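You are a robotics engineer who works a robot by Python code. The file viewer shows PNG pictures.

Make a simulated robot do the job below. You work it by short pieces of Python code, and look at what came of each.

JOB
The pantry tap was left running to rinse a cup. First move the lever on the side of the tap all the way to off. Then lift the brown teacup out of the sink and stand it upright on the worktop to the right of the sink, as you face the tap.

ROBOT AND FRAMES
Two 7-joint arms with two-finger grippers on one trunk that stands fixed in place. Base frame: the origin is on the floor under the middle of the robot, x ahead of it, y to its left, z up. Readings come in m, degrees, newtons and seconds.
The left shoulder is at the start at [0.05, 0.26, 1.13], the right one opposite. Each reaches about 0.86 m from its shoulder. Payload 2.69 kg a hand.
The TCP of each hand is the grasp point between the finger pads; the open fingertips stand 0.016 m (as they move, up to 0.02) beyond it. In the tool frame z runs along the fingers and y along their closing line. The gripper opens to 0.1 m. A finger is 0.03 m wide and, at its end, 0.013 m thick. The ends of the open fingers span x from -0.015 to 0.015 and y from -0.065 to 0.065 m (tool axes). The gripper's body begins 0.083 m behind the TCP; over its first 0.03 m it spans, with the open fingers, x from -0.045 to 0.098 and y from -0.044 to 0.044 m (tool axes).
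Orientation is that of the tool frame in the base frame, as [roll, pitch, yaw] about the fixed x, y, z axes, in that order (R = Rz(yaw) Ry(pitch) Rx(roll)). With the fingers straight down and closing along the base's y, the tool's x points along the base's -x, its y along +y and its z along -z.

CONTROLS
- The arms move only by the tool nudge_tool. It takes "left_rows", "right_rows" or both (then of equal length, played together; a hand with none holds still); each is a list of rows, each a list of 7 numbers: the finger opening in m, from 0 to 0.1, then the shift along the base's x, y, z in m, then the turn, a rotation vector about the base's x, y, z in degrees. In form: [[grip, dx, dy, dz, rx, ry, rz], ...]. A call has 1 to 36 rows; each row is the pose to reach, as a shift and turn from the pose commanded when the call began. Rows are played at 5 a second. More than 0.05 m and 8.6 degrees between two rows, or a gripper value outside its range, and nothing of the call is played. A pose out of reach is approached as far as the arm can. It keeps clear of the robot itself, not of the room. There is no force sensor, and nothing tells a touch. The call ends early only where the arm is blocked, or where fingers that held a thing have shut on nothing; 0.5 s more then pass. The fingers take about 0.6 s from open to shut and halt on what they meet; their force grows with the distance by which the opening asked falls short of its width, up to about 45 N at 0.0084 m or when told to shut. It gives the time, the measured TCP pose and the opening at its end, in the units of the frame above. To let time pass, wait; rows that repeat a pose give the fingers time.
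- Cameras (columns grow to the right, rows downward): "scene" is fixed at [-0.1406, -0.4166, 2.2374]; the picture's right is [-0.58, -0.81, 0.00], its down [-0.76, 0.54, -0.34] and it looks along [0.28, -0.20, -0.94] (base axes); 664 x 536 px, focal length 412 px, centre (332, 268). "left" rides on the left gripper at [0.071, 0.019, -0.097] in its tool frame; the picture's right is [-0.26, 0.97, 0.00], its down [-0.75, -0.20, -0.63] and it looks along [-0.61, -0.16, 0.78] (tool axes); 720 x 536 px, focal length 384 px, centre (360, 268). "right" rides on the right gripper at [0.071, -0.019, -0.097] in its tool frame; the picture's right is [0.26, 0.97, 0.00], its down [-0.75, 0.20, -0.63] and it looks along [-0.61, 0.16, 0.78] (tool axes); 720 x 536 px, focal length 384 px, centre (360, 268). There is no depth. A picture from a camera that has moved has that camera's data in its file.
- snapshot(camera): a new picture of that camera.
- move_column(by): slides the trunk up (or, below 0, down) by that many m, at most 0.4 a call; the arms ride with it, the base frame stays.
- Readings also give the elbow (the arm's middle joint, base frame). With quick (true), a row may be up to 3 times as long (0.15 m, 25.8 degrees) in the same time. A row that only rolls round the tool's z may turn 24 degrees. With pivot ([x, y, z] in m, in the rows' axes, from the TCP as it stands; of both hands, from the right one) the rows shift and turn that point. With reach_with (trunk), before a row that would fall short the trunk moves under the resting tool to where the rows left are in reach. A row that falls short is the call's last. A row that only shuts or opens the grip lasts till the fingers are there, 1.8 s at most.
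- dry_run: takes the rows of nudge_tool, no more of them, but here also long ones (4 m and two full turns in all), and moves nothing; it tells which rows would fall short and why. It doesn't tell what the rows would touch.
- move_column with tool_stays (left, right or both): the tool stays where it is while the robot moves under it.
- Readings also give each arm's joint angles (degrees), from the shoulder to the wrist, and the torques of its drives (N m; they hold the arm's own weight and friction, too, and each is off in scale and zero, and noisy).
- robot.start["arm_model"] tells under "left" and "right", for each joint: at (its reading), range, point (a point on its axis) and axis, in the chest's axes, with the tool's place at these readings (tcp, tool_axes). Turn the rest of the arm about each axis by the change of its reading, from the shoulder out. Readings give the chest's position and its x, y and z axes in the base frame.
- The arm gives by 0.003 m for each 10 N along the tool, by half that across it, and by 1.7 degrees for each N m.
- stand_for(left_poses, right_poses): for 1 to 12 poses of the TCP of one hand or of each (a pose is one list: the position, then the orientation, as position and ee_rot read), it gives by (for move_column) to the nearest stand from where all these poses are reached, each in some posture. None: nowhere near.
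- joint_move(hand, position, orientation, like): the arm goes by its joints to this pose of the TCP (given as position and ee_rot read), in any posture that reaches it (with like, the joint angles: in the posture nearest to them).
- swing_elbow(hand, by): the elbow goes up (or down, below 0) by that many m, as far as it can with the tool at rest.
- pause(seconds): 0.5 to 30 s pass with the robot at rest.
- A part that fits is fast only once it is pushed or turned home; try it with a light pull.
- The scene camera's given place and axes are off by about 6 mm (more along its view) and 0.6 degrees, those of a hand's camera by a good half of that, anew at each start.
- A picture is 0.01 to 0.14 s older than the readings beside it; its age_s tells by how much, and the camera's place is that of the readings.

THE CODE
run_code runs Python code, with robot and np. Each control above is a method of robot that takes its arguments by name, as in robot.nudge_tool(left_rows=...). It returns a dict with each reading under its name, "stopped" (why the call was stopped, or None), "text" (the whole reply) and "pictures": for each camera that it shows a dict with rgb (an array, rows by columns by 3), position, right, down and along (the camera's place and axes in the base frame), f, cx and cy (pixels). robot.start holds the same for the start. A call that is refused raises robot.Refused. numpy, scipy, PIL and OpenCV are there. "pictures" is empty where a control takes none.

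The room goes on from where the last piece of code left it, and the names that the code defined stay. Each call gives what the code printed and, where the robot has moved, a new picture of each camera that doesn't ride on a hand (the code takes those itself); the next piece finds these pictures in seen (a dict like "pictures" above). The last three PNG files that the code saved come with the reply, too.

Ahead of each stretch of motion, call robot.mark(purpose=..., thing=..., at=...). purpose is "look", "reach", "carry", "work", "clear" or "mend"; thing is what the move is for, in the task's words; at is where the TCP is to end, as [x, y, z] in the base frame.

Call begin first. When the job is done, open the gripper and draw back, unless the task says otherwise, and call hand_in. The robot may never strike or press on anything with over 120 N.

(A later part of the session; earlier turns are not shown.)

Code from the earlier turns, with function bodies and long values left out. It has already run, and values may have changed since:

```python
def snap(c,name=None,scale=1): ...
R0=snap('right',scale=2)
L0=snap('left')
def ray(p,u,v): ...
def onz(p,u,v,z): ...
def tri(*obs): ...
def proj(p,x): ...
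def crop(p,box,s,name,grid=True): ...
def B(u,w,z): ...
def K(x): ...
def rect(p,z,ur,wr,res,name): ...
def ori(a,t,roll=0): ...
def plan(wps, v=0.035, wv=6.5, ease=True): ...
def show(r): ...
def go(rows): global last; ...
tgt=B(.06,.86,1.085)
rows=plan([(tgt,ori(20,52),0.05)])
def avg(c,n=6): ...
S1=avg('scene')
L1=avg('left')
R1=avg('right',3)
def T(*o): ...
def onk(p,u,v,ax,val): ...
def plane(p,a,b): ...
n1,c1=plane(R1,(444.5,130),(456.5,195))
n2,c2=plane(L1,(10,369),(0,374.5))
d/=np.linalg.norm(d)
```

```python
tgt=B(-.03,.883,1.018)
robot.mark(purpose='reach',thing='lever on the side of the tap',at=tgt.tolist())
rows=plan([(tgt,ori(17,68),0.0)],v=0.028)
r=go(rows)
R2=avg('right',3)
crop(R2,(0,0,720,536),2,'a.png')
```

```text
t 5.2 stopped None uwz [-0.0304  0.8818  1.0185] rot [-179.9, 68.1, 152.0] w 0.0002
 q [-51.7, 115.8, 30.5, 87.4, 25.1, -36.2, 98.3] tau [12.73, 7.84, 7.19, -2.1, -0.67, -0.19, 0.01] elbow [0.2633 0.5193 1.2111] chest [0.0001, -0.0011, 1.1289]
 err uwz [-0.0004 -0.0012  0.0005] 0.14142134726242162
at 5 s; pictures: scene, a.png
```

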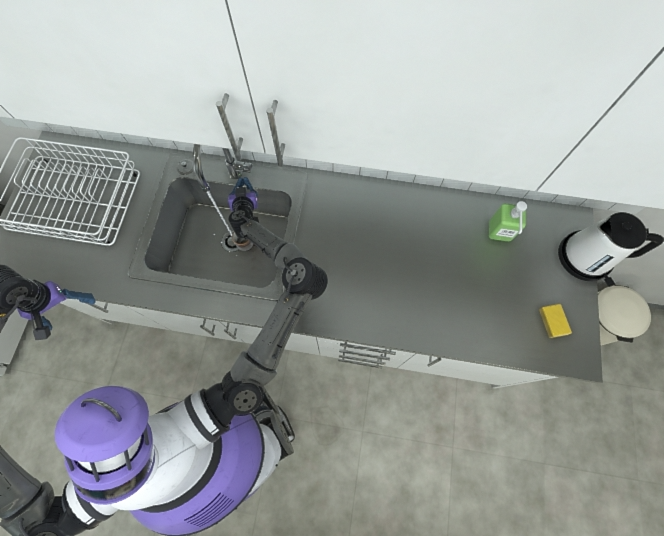

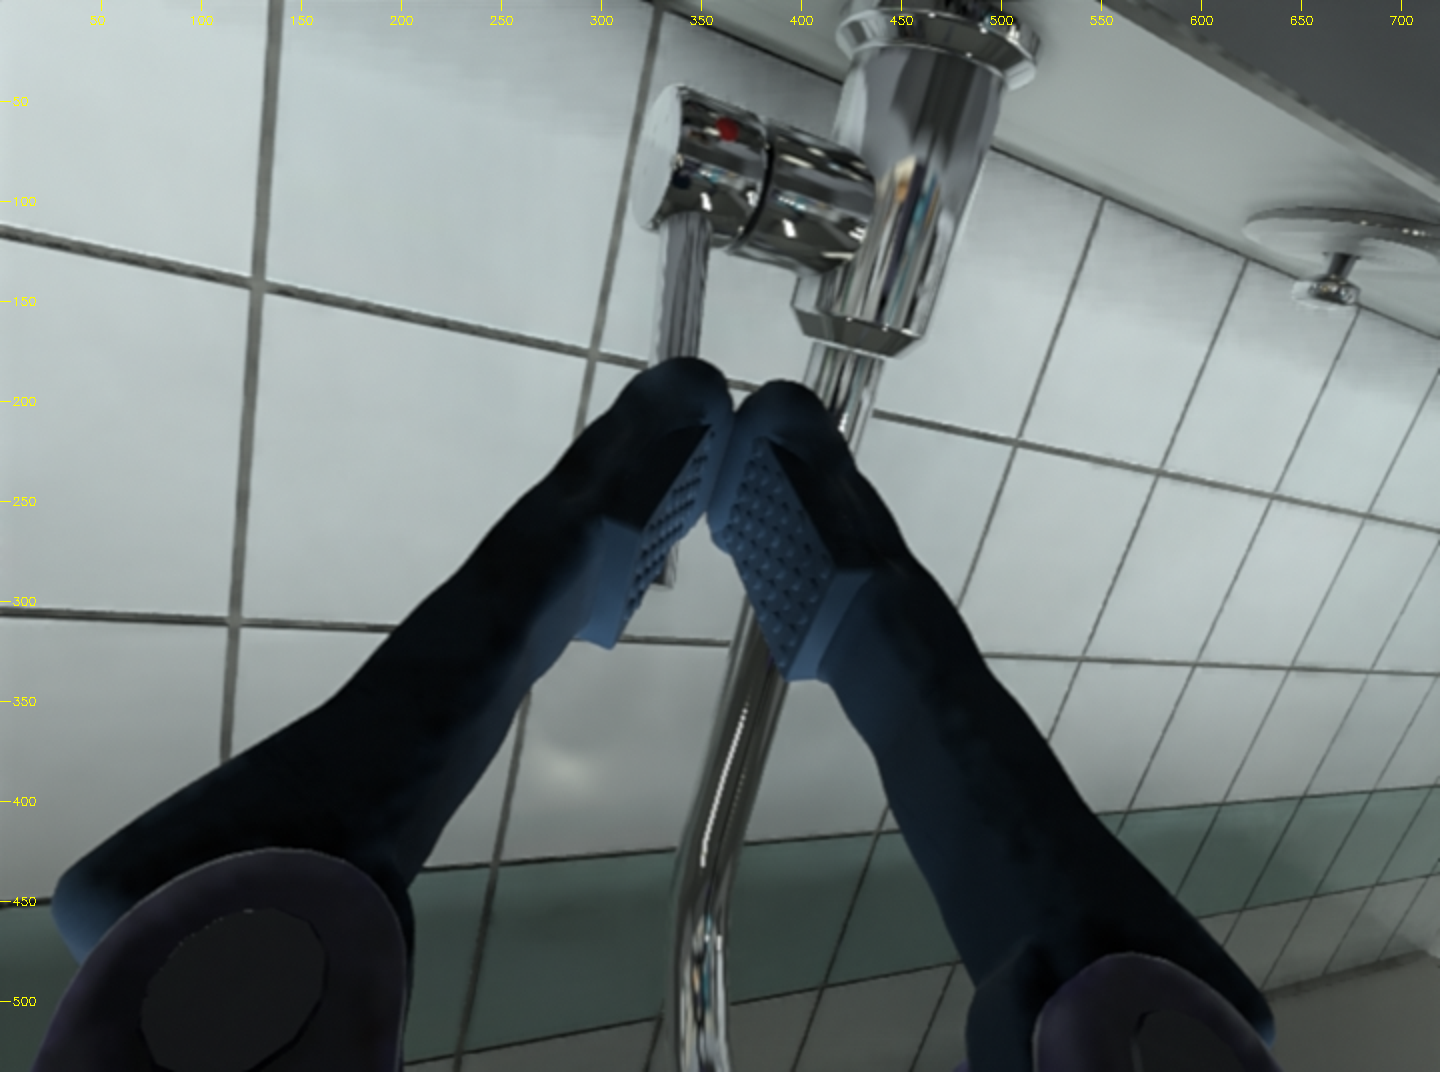

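```python
crop(R2,(290,30,450,310),4,'a.png')
print('red',T((R1,460,83),(R2,363,63.5)))
print('hub end',T((R1,431.5,96),(R2,327.5,78)))
print('seam',T((R1,459,106),(R2,371,92)))
print('knob',T((R1,636,166),(R2,662,146)))
print('tile',T((R1,379,186),(R2,297,177)),T((R1,266,149),(R2,128,142.5)))
n3,c3=plane(R2,(341.5,112),(336.5,175))
n1,c1=plane(R1,(446.5,130),(456.5,195))
d=np.cross(n1,n3);d/=np.linalg.norm(d);print(d)
for z in (.956,.98,1.02,1.04):
    print(np.linalg.solve(np.array([n1,n3,[0,0,1]]),[c1,c3,z]),np.linalg.lstsq(np.array([n1,n3,n2,[0,0,100]]),[c1,c3,c2,100*z],rcond=None)[0])
o,dd=ray(R2,326,291);o=K(o);dd=K(dd);print('tip',o+dd*(c1-n1@o)/(n1@dd))
print(proj(R2,np.array(last['right_position'])))
```

```text
red (array([-0.0463,  0.9597,  0.951 ]), [0.0002, 0.0002])
hub end (array([-0.0359,  0.9752,  0.9595]), [0.0004, 0.0004])
seam (array([-0.0576,  0.9699,  0.9598]), [0.0003, 0.0003])
knob (array([-0.2935,  0.9676,  0.9307]), [0.0008, 0.0008])
tile (array([-0.0481,  1.0436,  1.0152]), [0.0001, 0.0001]) (array([0.0533, 1.0437, 1.016 ]), [0.0, 0.0])
[-0.0328  0.4718 -0.8811]
[-0.0435  0.9744  0.956 ] [-0.0459  0.9781  0.956 ]
[-0.0426  0.9616  0.98  ] [-0.0435  0.9628  0.98  ]
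[-0.0411  0.9401  1.02  ] [-0.0393  0.9375  1.02  ]
[-0.0404  0.9294  1.04  ] [-0.0373  0.9248  1.04  ]
tip [-0.0391  0.9233  1.0497]
[361.004  251.3176]
at 5 s; pictures: a.png
```

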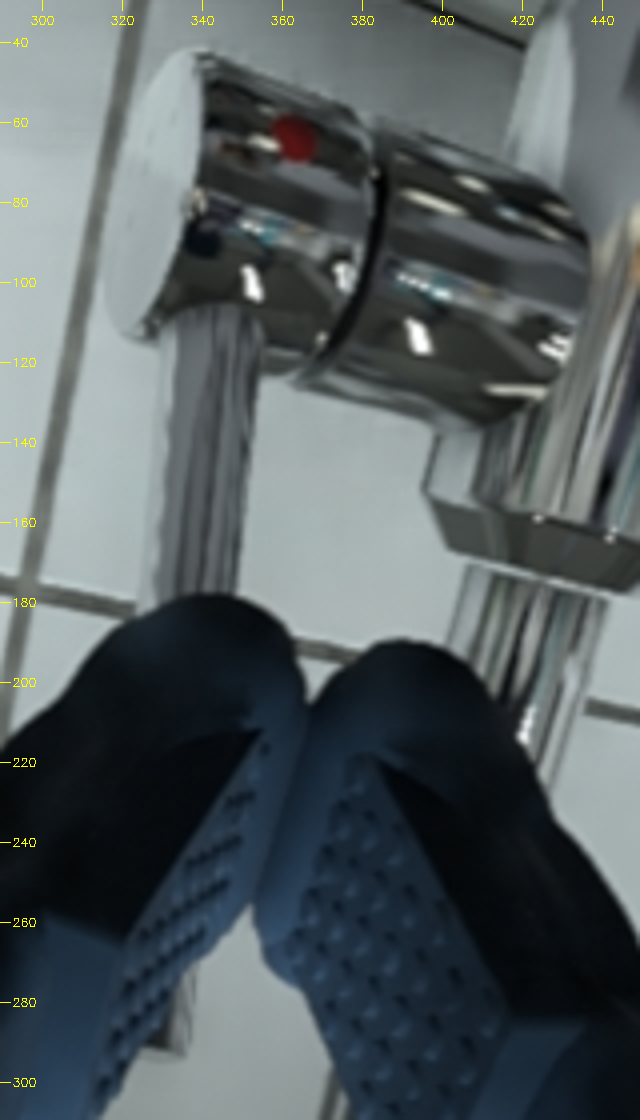

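```python
tgt=B(-.036,.952,1.036)
robot.mark(purpose='work',thing='lever on the side of the tap',at=tgt.tolist())
O=ori(17,68)
rows=plan([(B(-.034,.912,1.027),O,0.),(B(-.035,.932,1.033),O,0.),(tgt,O,0.0)],v=0.009)
r=go(rows)
R3=avg('right',3)
crop(R3,(0,0,720,536),2,'a.png')
L3=avg('left',1);crop(L3,(0,140,300,536),3,'b.png')
```

```text
t 7.7 stopped None uwz [-0.0366  0.9474  1.0381] rot [179.8, 68.3, 152.0] w 0.0002
 q [-57.9, 125.3, 29.6, 67.5, 36.8, -23.1, 93.9] tau [14.03, 6.56, 5.46, -4.87, -0.53, -0.25, 0.02] elbow [0.2077 0.5349 1.2217] chest [-0.0004, 0.001, 1.1298]
 err uwz [-0.0006 -0.0046  0.0021] 0.36055500081779646
at 8 s; pictures: scene, a.png, b.png
```

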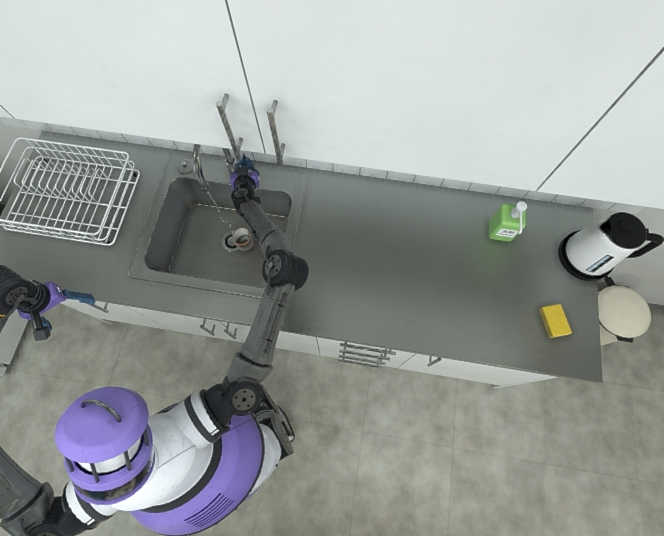

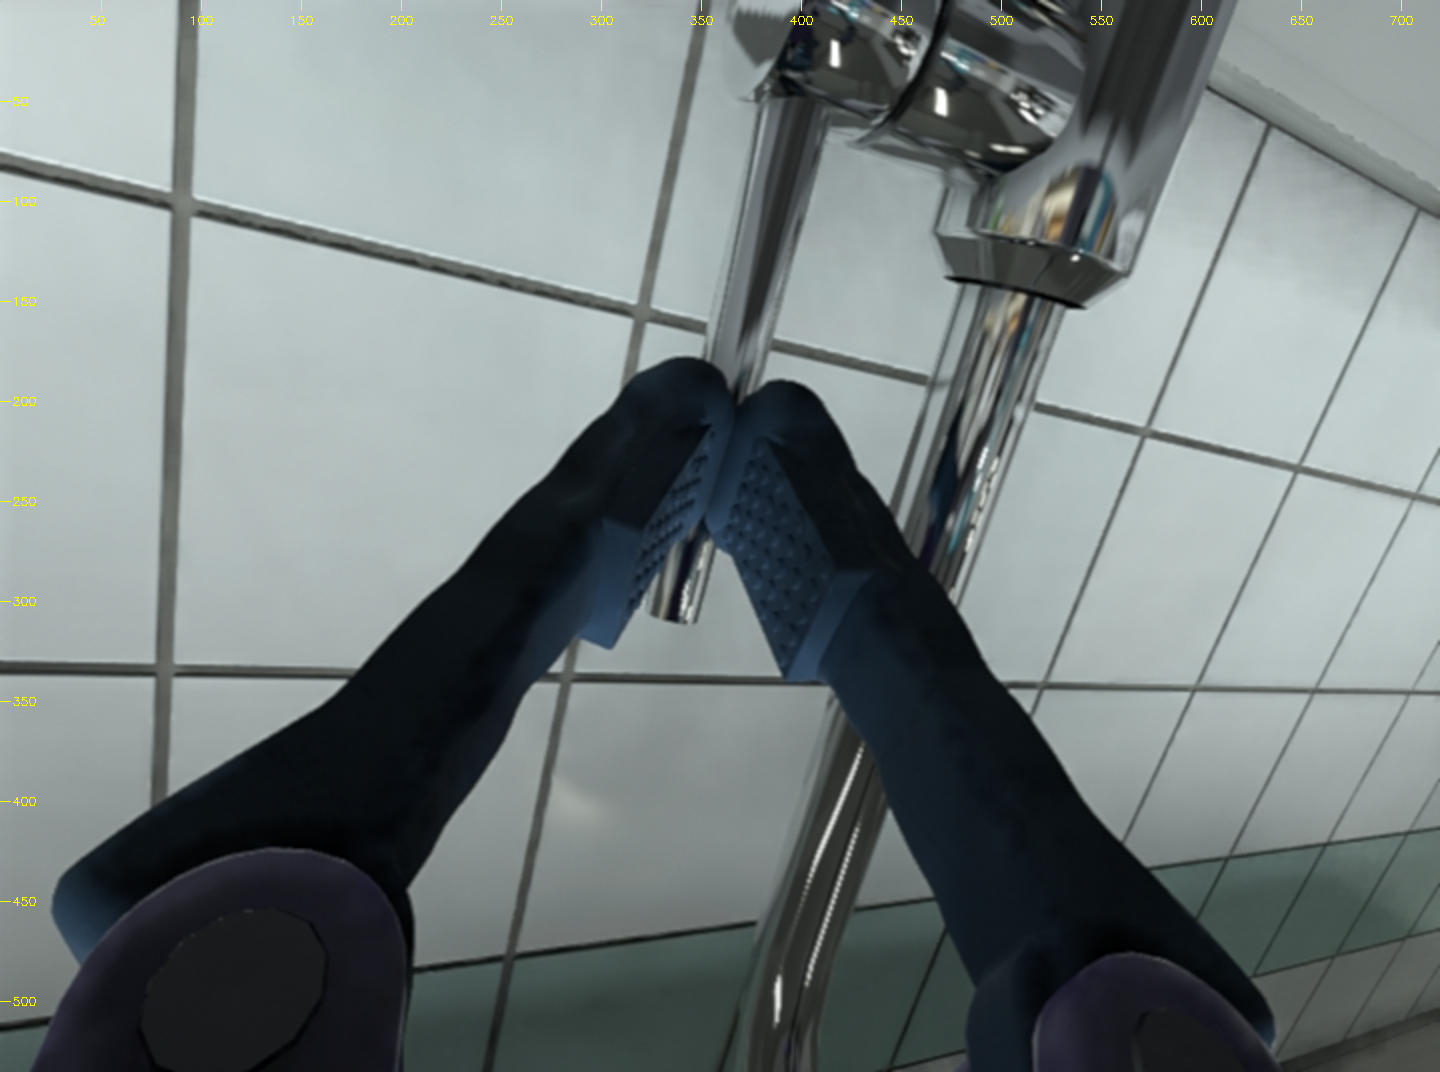

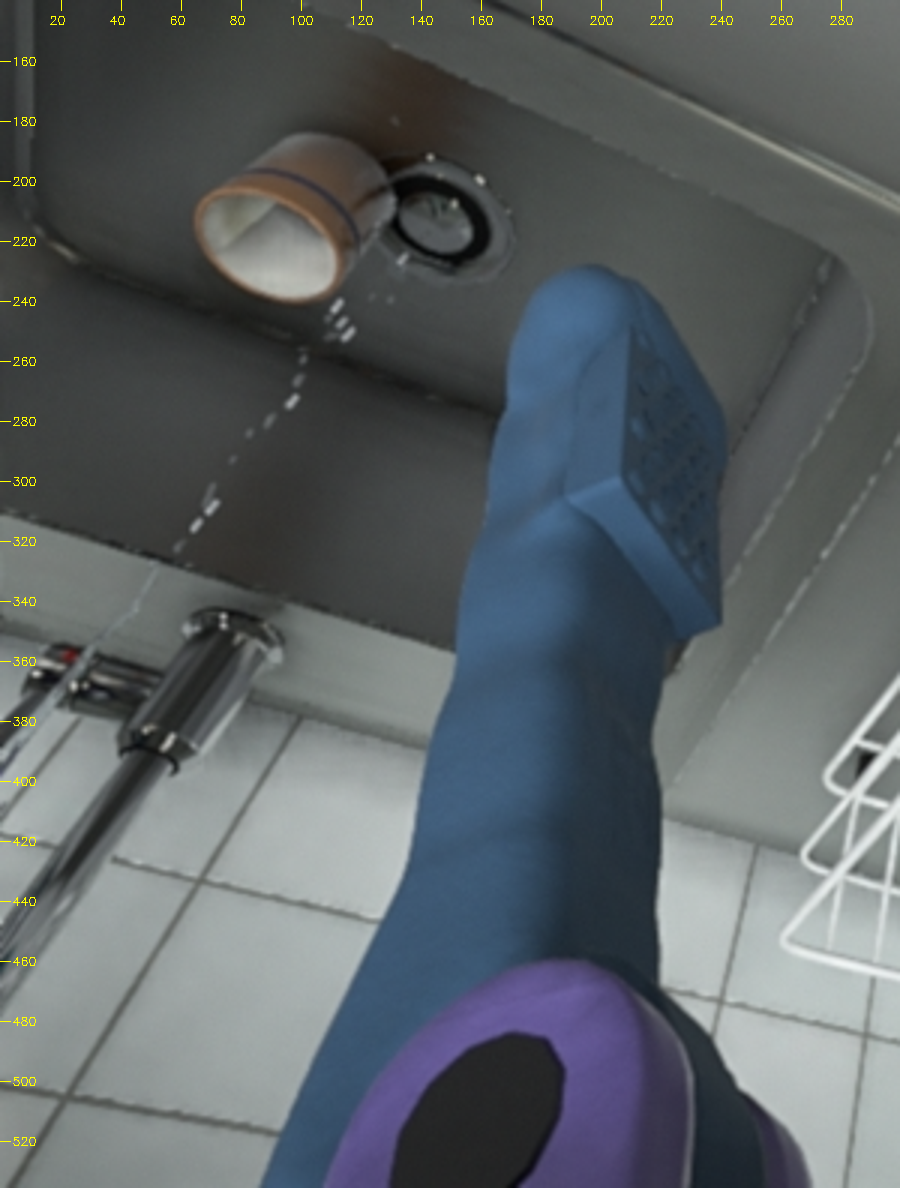

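```python
for px in ((395,55),(369,172),(335,309)):
    print([onk(R3,*px,0,u) for u in (-.039,-.041,-.043,-.045)])
o,dd=ray(R3,335,309);o=K(o);dd=K(dd)
for w in np.arange(.96,.98,.004):
    x=o+dd*(w-o[1])/dd[1];print(x,np.hypot(x[1]-.974,x[2]-.959))
print('tile',onk(R3,320,157,1,1.0436),onk(R3,90,102,1,1.0436))
print(last['text'])
```

```text
[array([-0.039 ,  0.9608,  0.9775]), array([-0.041 ,  0.9652,  0.9764]), array([-0.043 ,  0.9696,  0.9753]), array([-0.045 ,  0.9741,  0.9741])]
[array([-0.039 ,  0.9589,  1.0135]), array([-0.041 ,  0.9633,  1.0136]), array([-0.043 ,  0.9676,  1.0138]), array([-0.045,  0.972,  1.014])]
[array([-0.039 ,  0.9593,  1.0641]), array([-0.041 ,  0.9637,  1.0661]), array([-0.043 ,  0.9681,  1.0682]), array([-0.045 ,  0.9724,  1.0702])]
[-0.0393  0.96    1.0644] 0.10630952393538369
[-0.0411  0.964   1.0662] 0.1077145738764512
[-0.043   0.968   1.0681] 0.10927994245561817
[-0.0448  0.972   1.07  ] 0.11099884716753228
[-0.0466  0.976   1.0718] 0.11286427323843169
[-0.0485  0.98    1.0737] 0.11486908255252047
tile [-0.048   1.0436  1.0153] [0.0539 1.0436 1.0153]
t: 7.7
left_position: [0.4451, -0.0219, 1.2449]
left_ee_rot: [-179.9, 0.1, -180.0]
left_width: 0.1
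left_joint angles: [124.9, 0.6, -83.0, 60.9, -61.2, 111.7, -111.7]
left_joint torques: [16.53, 3.23, 4.96, -2.17, -0.05, 0.09, 0.15]
left_elbow: [0.3185, 0.2436, 1.323]
right_position: [0.6958, -0.644, 1.0381]
right_ee_rot: [179.8, 68.3, 152.0]
right_width: 0.0002
right_joint angles: [-57.9, 125.3, 29.6, 67.5, 36.8, -23.1, 93.9]
right_joint torques: [14.03, 6.56, 5.46, -4.87, -0.53, -0.25, 0.02]
right_elbow: [0.2313, -0.5251, 1.2217]
right joints allow a turn about the tool's z of: [90.0, -330.0]
trunk travel left (down, up): [-0.188, 0.135]
chest position: [-0.0004, 0.001, 1.1298]
chest axes: [[1.0, 0.0, 0.0011], [0.0, 1.0, -0.0008], [-0.0011, 0.0008, 1.0]]
at 8 s; pictures: none, as the robot has not moved
```

```python
tgt=B(-.0365,.958,1.036)
robot.mark(purpose='work',thing='lever on the side of the tap',at=tgt.tolist())
rows=plan([(tgt,O,0.0)],v=0.0025,ease=False)
r=go(rows)
R4=avg('right',3)
crop(R4,(0,0,720,536),2,'a.png')
L4=avg('left',1);crop(L4,(0,140,300,536),3,'b.png')
```

```text
t 9.3 stopped None uwz [-0.0368  0.9533  1.0377] rot [179.9, 68.2, 152.1] w 0.0002
 q [-58.8, 126.3, 29.2, 65.3, 38.4, -21.7, 93.2] tau [14.42, 6.41, 5.11, -5.23, -0.55, -0.32, 0.02] elbow [0.2013 0.5339 1.219 ] chest [-0.0002, 0.001, 1.1298]
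 err uwz [-0.0003 -0.0047  0.0017] 0.2802797064330047
at 10 s; pictures: scene, a.png, b.png
```

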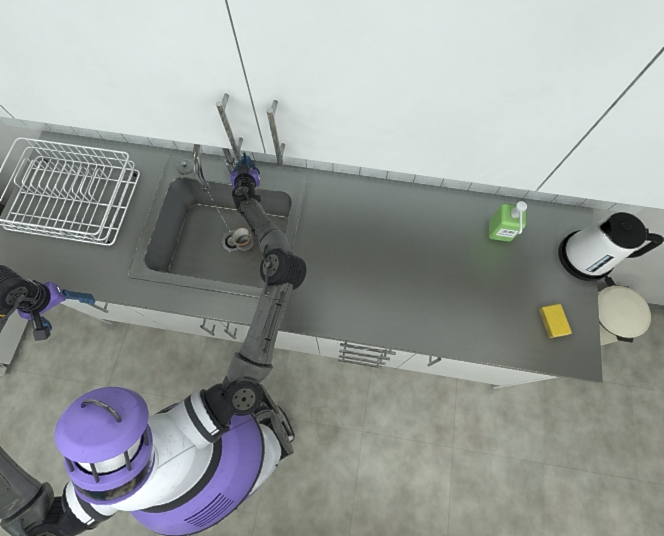

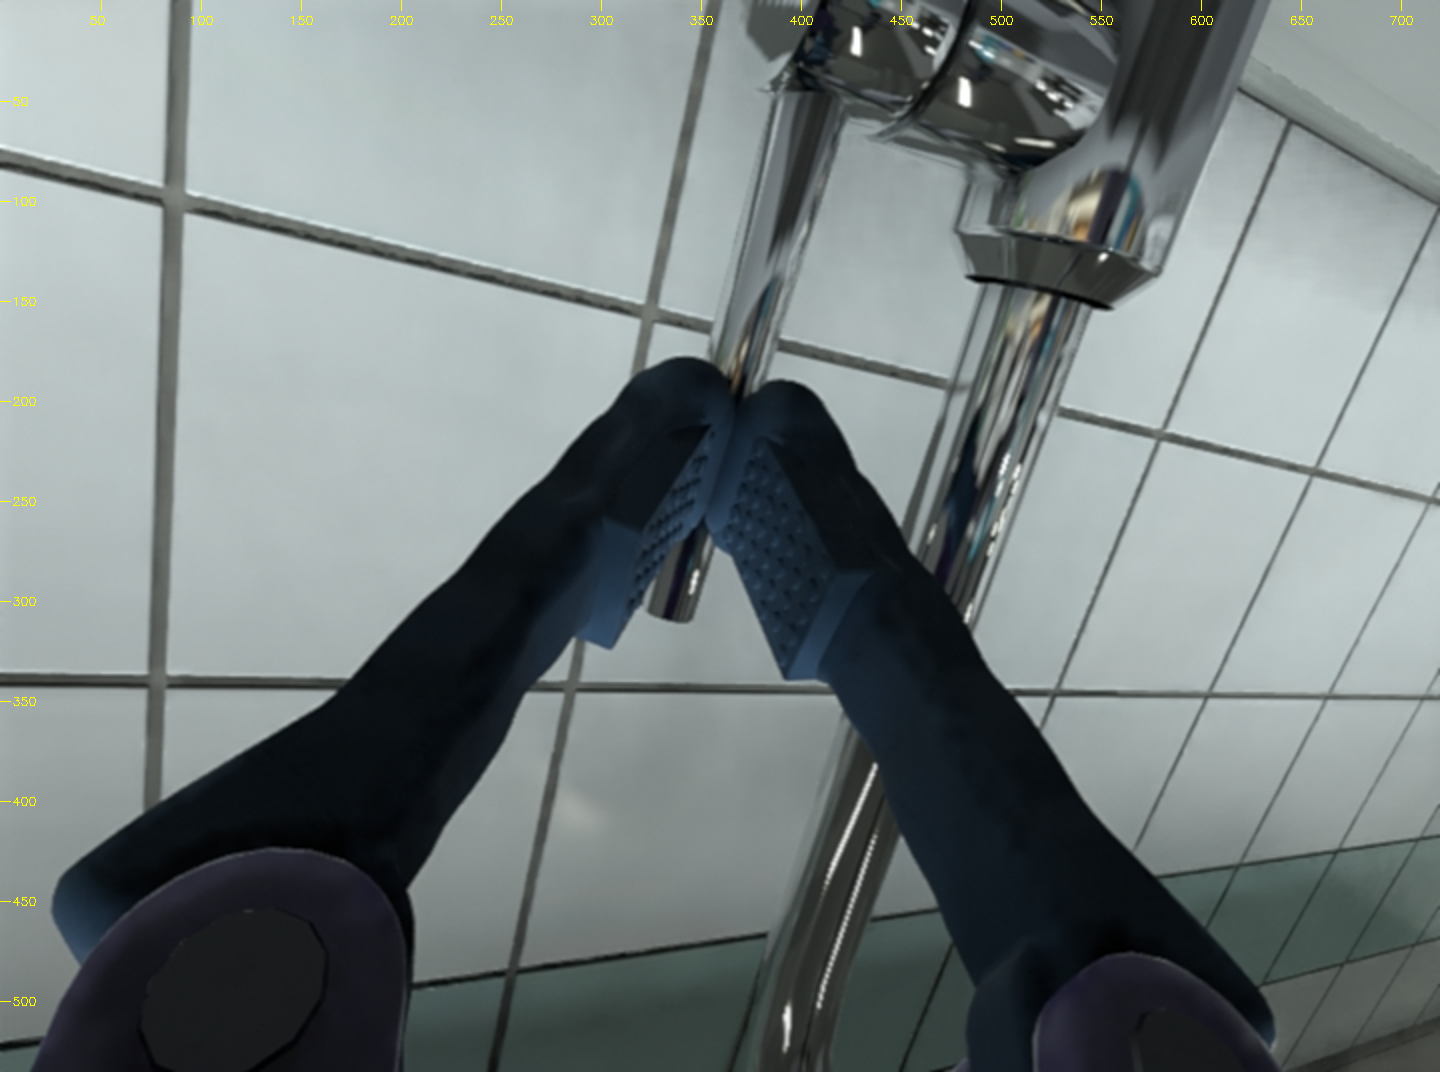

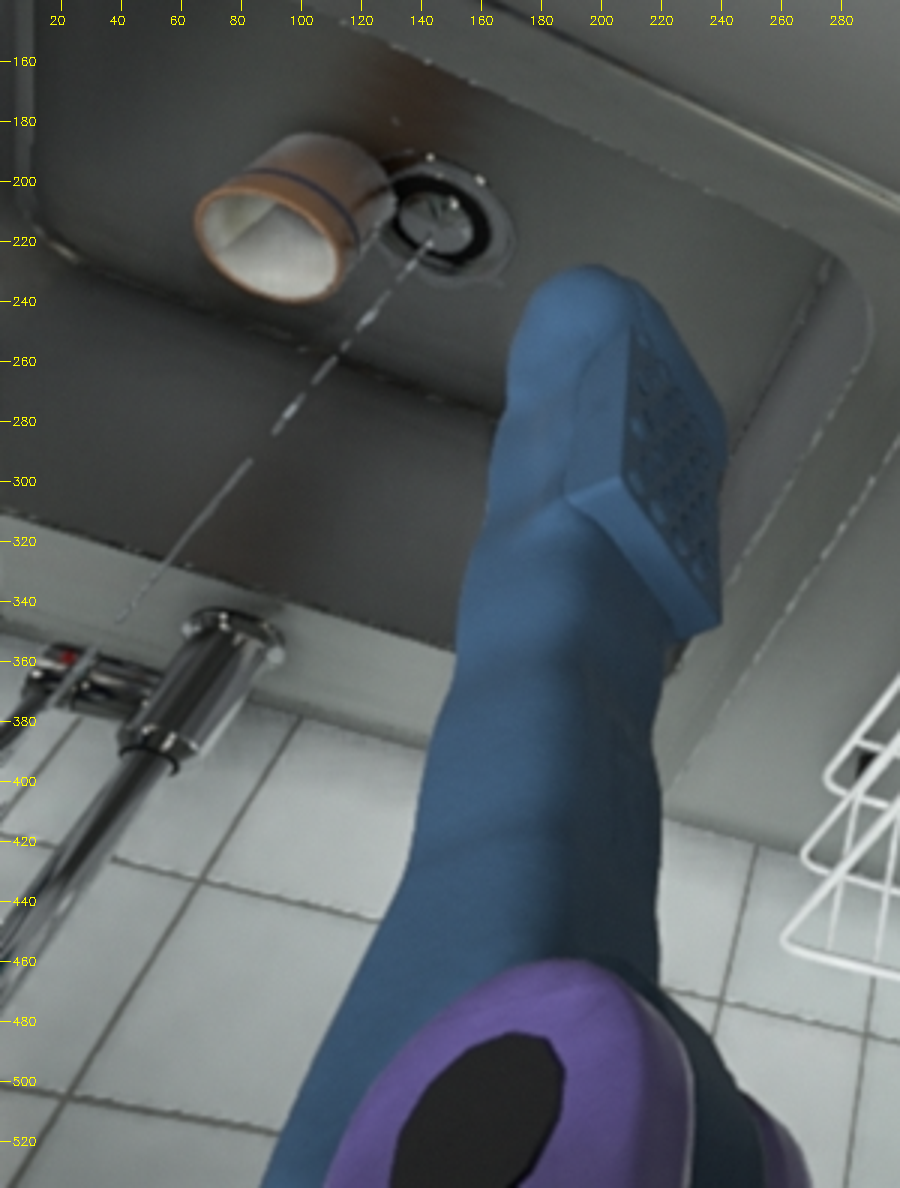

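```python
tgt=B(-.037,.9645,1.036)
robot.mark(purpose='work',thing='lever on the side of the tap',at=tgt.tolist())
rows=plan([(tgt,O,0.0)],v=0.0025,ease=False)
r=go(rows)
R5=avg('right',3)
crop(R5,(0,0,720,536),2,'a.png')
L5=avg('left',1);crop(L5,(0,140,300,536),3,'b.png')
```

```text
t 11.0 stopped None uwz [-0.0368  0.9581  1.0378] rot [-180.0, 68.3, 152.1] w 0.0002
 q [-59.8, 127.2, 29.1, 63.3, 39.6, -20.5, 92.9] tau [15.65, 6.79, 5.29, -5.74, -0.65, -0.15, -0.03] elbow [0.1978 0.5336 1.218 ] chest [-0.0021, 0.0018, 1.1308]
 err uwz [ 0.0002 -0.0064  0.0018] 0.31622772989363523
at 11 s; pictures: scene, a.png, b.png
```

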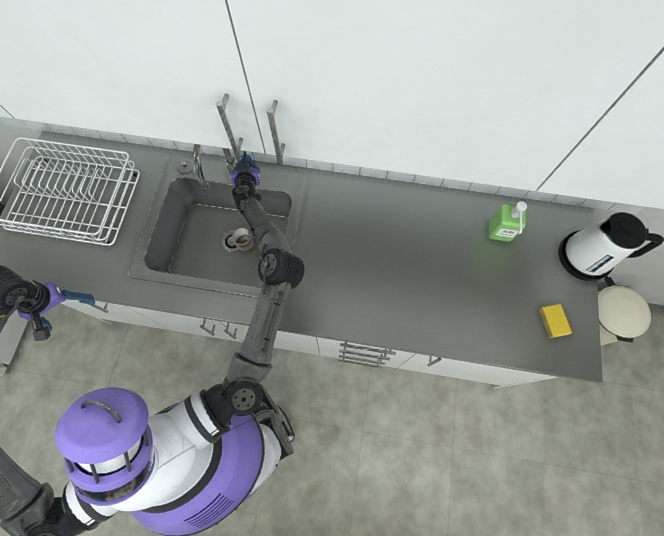

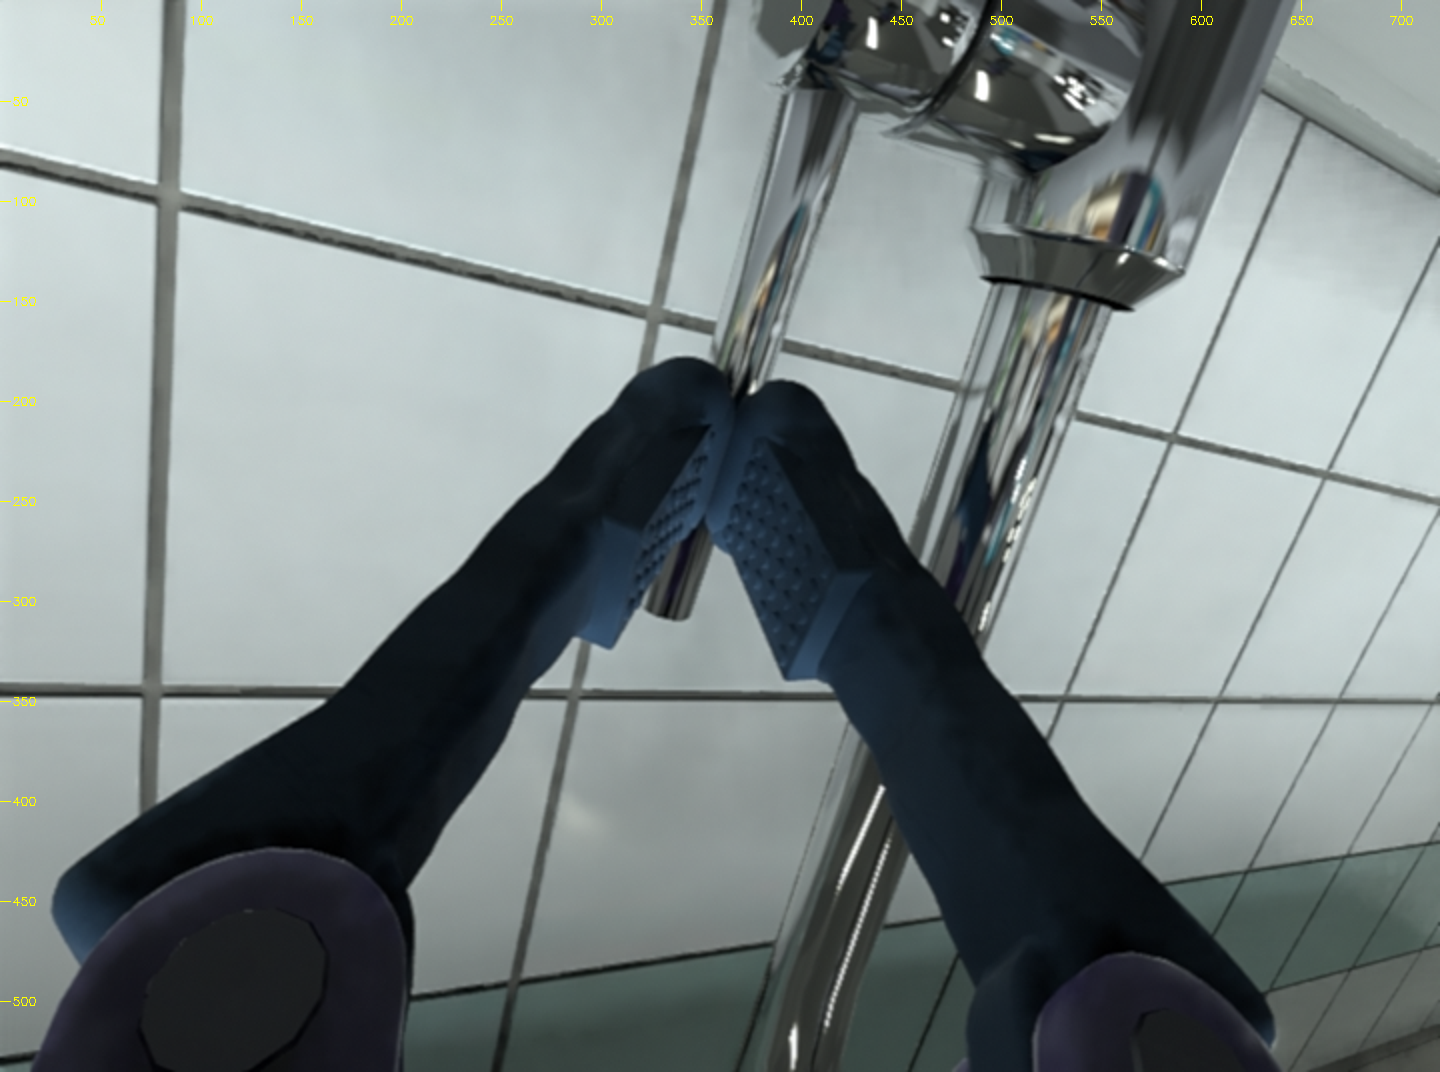

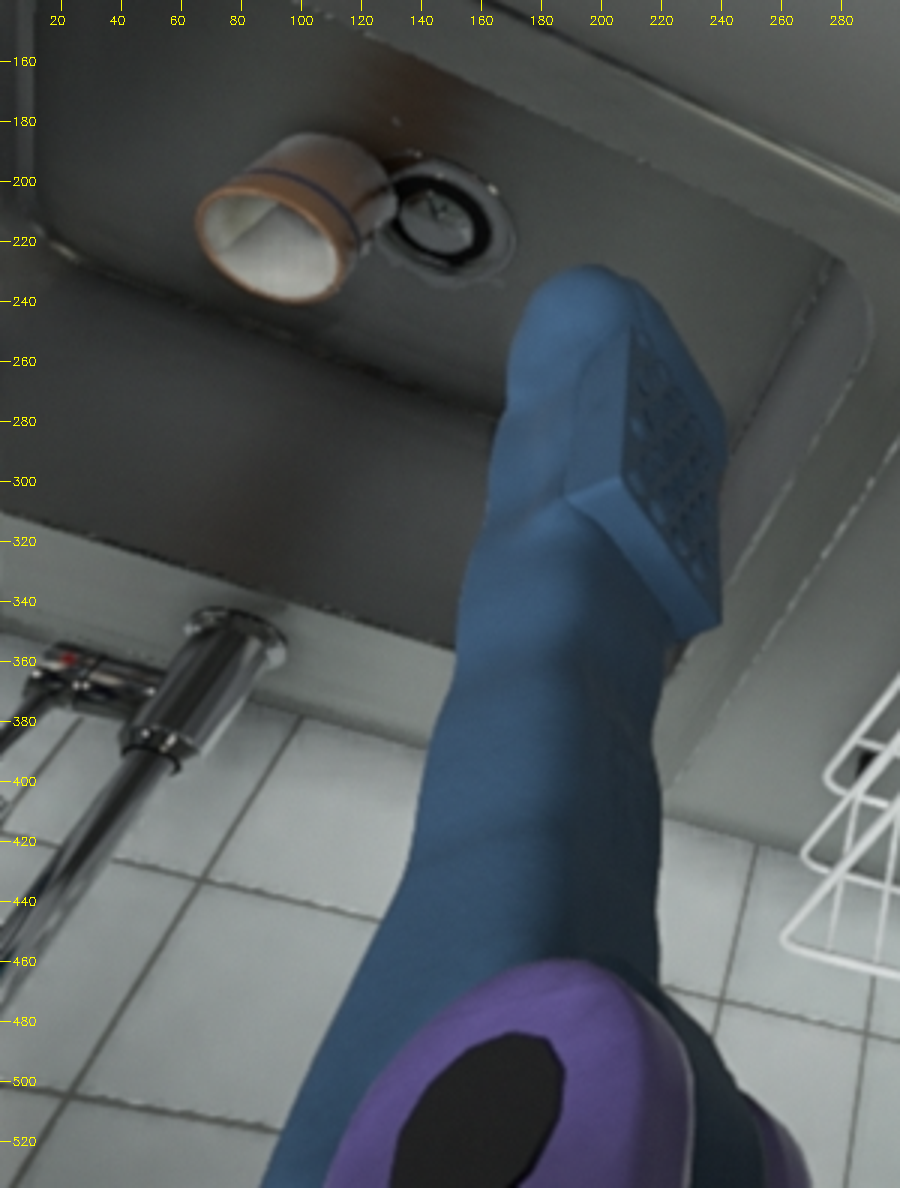

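```python
tgt=B(-.037,.968,1.036)
robot.mark(purpose='work',thing='lever on the side of the tap',at=tgt.tolist())
rows=plan([(tgt,O,0.0)],v=0.002,ease=False)
r=go(rows)
R6=avg('right',3)
crop(R6,(0,0,720,536),1,'a.png')
S6=avg('scene',6);crop(S6,(210,215,270,265),16,'b.png')
crop(R0,(210,140,320,235),10,'c.png')
```

```text
t 11.5 stopped None uwz [-0.0368  0.9581  1.0378] rot [179.9, 68.3, 152.1] w 0.0002
 q [-60.0, 127.4, 28.9, 63.0, 40.0, -20.2, 92.7] tau [16.62, 8.08, 5.8, -8.78, -0.83, -0.11, -0.06] elbow [0.1941 0.5341 1.2217] chest [-0.001, 0.0004, 1.1297]
 err uwz [ 0.0002 -0.0099  0.0018] 0.35855711265707024
at 12 s; pictures: scene, a.png, b.png, c.png
```

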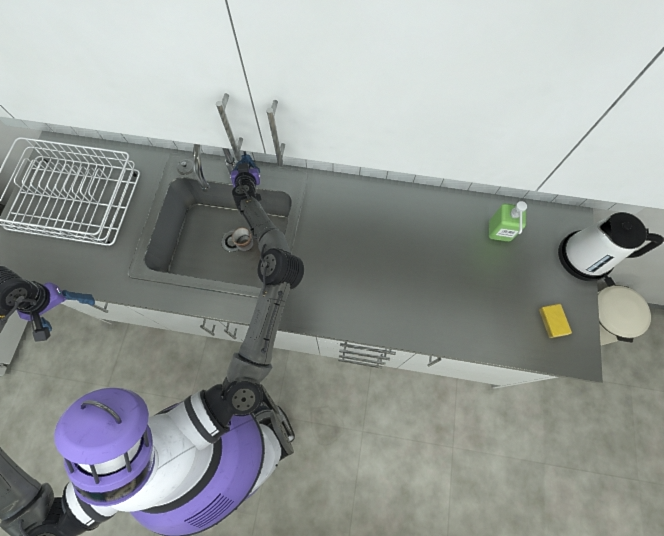

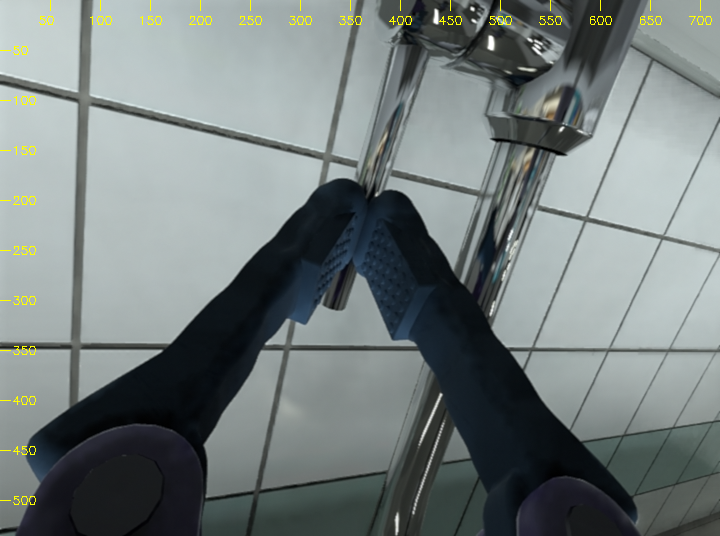

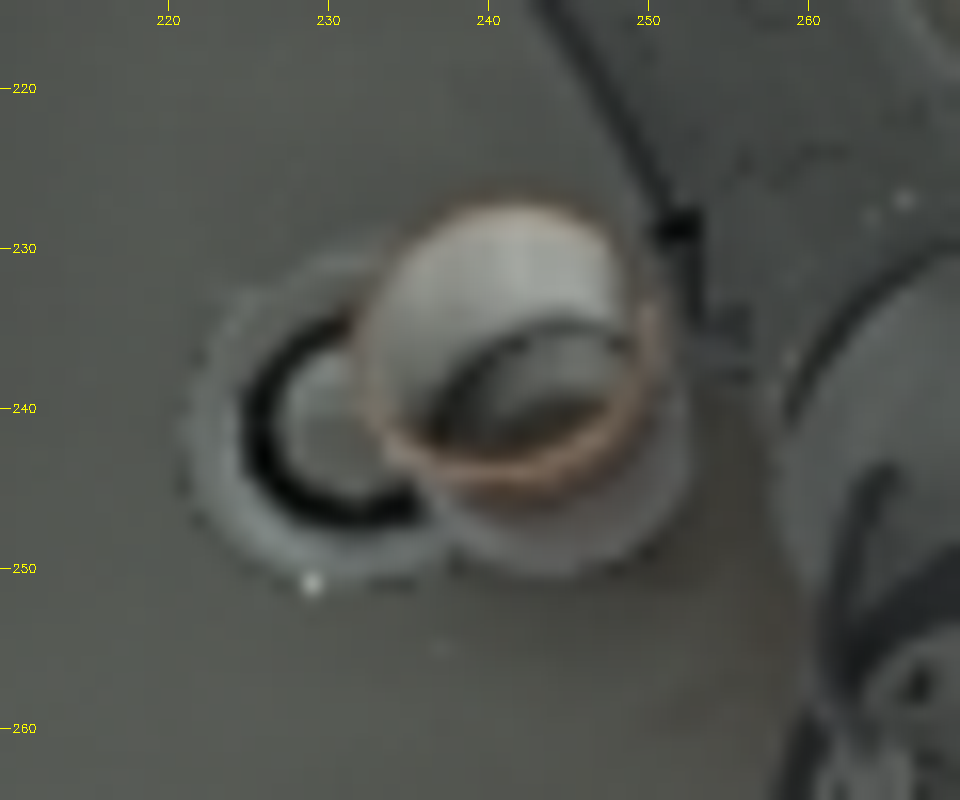

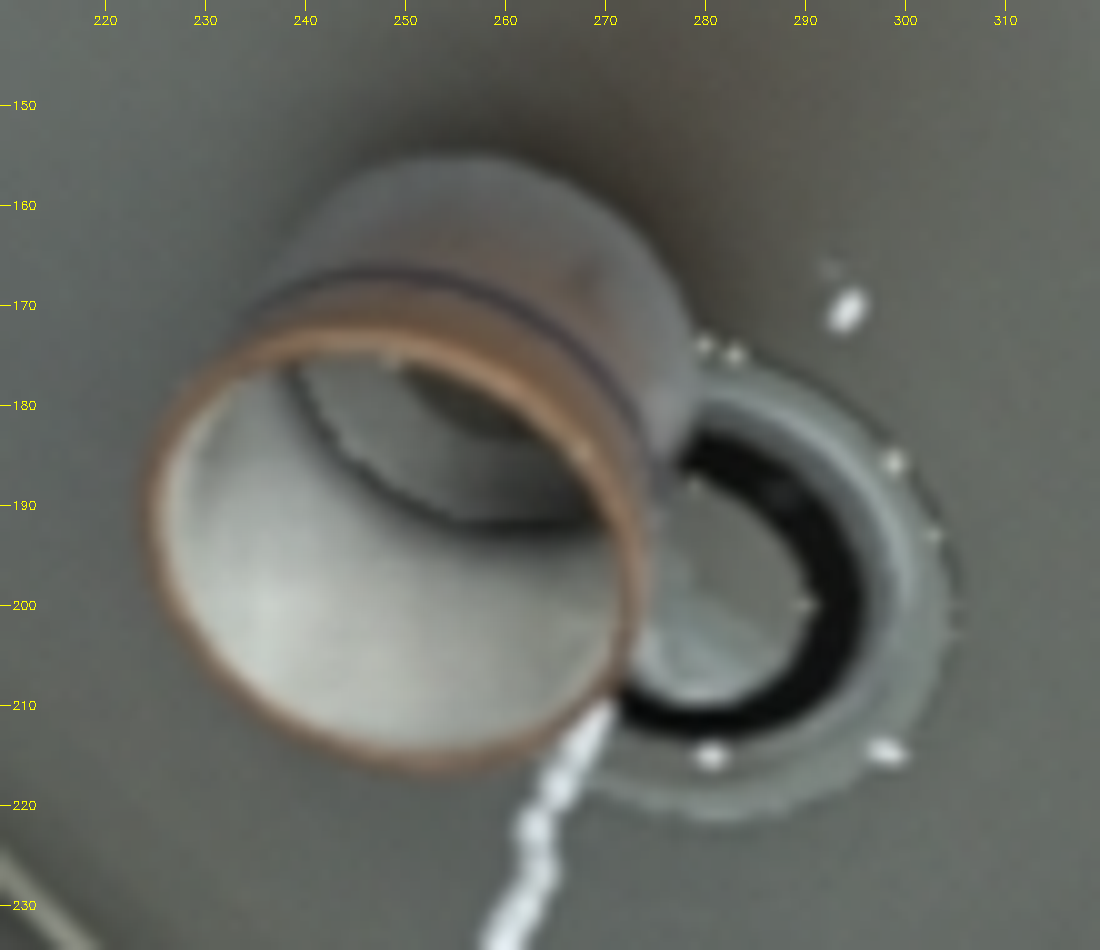

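```python
from scipy.optimize import least_squares
rimR=[(224.6,190),(227,181),(235,175),(246,173.6),(258,177),(268,185),(273,198),(271,207),(263,213.5),(253,215.5),(240,212.5),(229,204)]
rimL=[(65.5,214),(69,205.5),(80,202.3),(95,206.5),(107,216),(112.5,228),(108,237),(98,240),(83,236),(71,226)]
def fitc(obs,x0):
    def f(x):
        return np.array([np.linalg.norm(K(onz(p,u,v,x[2]))[:2]-x[:2])-x[3] for p,pts in obs for u,v in pts])
    s=least_squares(f,x0);return s.x,np.abs(s.fun).max()
print(fitc([(R0,rimR),(L0,rimL)],[-.05,.77,.81,.035]))
for z in (.8,.81,.82):
    for p,pts in ((R0,rimR),(L0,rimL)):
        P=np.array([K(onz(p,u,v,z))[:2] for u,v in pts])
        s=least_squares(lambda x:np.linalg.norm(P-x[:2],axis=1)-x[2],[-.05,.77,.035]);print(z,s.x)
print('drain',[K(onz(R0,279.5,198,z)) for z in (.72,.73,.74)])
for a,t in ((20,25),(30,20),(30,10),(20,35)):
    Og=ori(a,t);g=B(-.05,.772,.785);zt=Og.as_matrix()[:,2]
    rows=plan([(B(-.02,.89,1.035),O,0.),(B(.0,.79,.97),ori(a,45),.07),(g-.11*zt,Og,.1),(g,Og,.1)],v=.04)
    print(a,t,len(rows),robot.dry_run(right_rows=rows)['text'])
```

```text
(array([-0.0507,  0.7724,  0.814 ,  0.035 ]), np.float64(0.0015928095863153233))
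0.8 [-0.0546  0.7794  0.0359]
0.8 [-0.0456  0.7867  0.0359]
0.81 [-0.0516  0.7739  0.0352]
0.81 [-0.0496  0.7771  0.0352]
0.82 [-0.0485  0.7684  0.0345]
0.82 [-0.0536  0.7674  0.0346]
drain [array([-0.11  ,  0.7802,  0.72  ]), array([-0.1065,  0.7755,  0.73  ]), array([-0.1029,  0.7707,  0.74  ])]
20 25 14 every row is in reach
30 20 16 every row is in reach
30 10 17 right hand would fall short: row 16, 17 (row 16: joint 1, 2 at its end (1 is at the shoulder); short by 0.005 m and 0.0 degrees; another posture of the arm reaches the last pose; with reach_with the robot looks for a place from which the rows are in reach)
20 35 15 every row is in reach
at 12 s; pictures: scene
```

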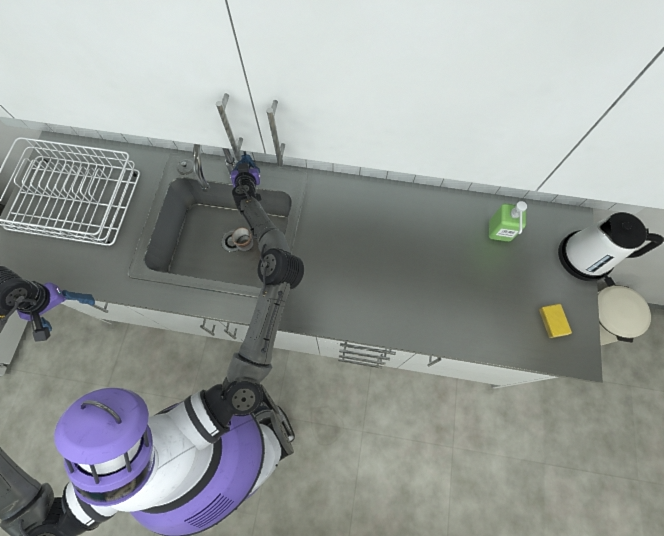

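```python
Og=ori(20,25);zt=Og.as_matrix()[:,2]
tgt=B(-.041,.748,.868)
robot.mark(purpose='reach',thing='brown teacup',at=tgt.tolist())
rows=plan([(B(-.02,.895,1.036),O,0.),(B(-.01,.80,.975),ori(20,45),.06),(tgt,Og,.1)],v=.032,wv=5.5)
print(len(rows))
r=go(rows)
R7=avg('right',3)
crop(R7,(0,0,720,536),2,'a.png')
L7=avg('left',2);crop(L7,(0,0,400,536),2,'b.png')
```

```text
13
t 14.6 stopped None uwz [-0.0409  0.7459  0.869 ] rot [179.9, 25.3, 154.6] w 0.1003
 q [-53.8, 124.9, 22.8, 92.4, 85.2, -39.7, 62.3] tau [14.01, 6.18, 5.56, -2.3, -0.36, 0.35, 0.02] elbow [0.2166 0.5249 1.2292] chest [-0.0004, 0.0001, 1.1301]
 err uwz [ 0.0001 -0.0021  0.001 ] 0.4753949704998634
at 15 s; pictures: scene, a.png, b.png
```

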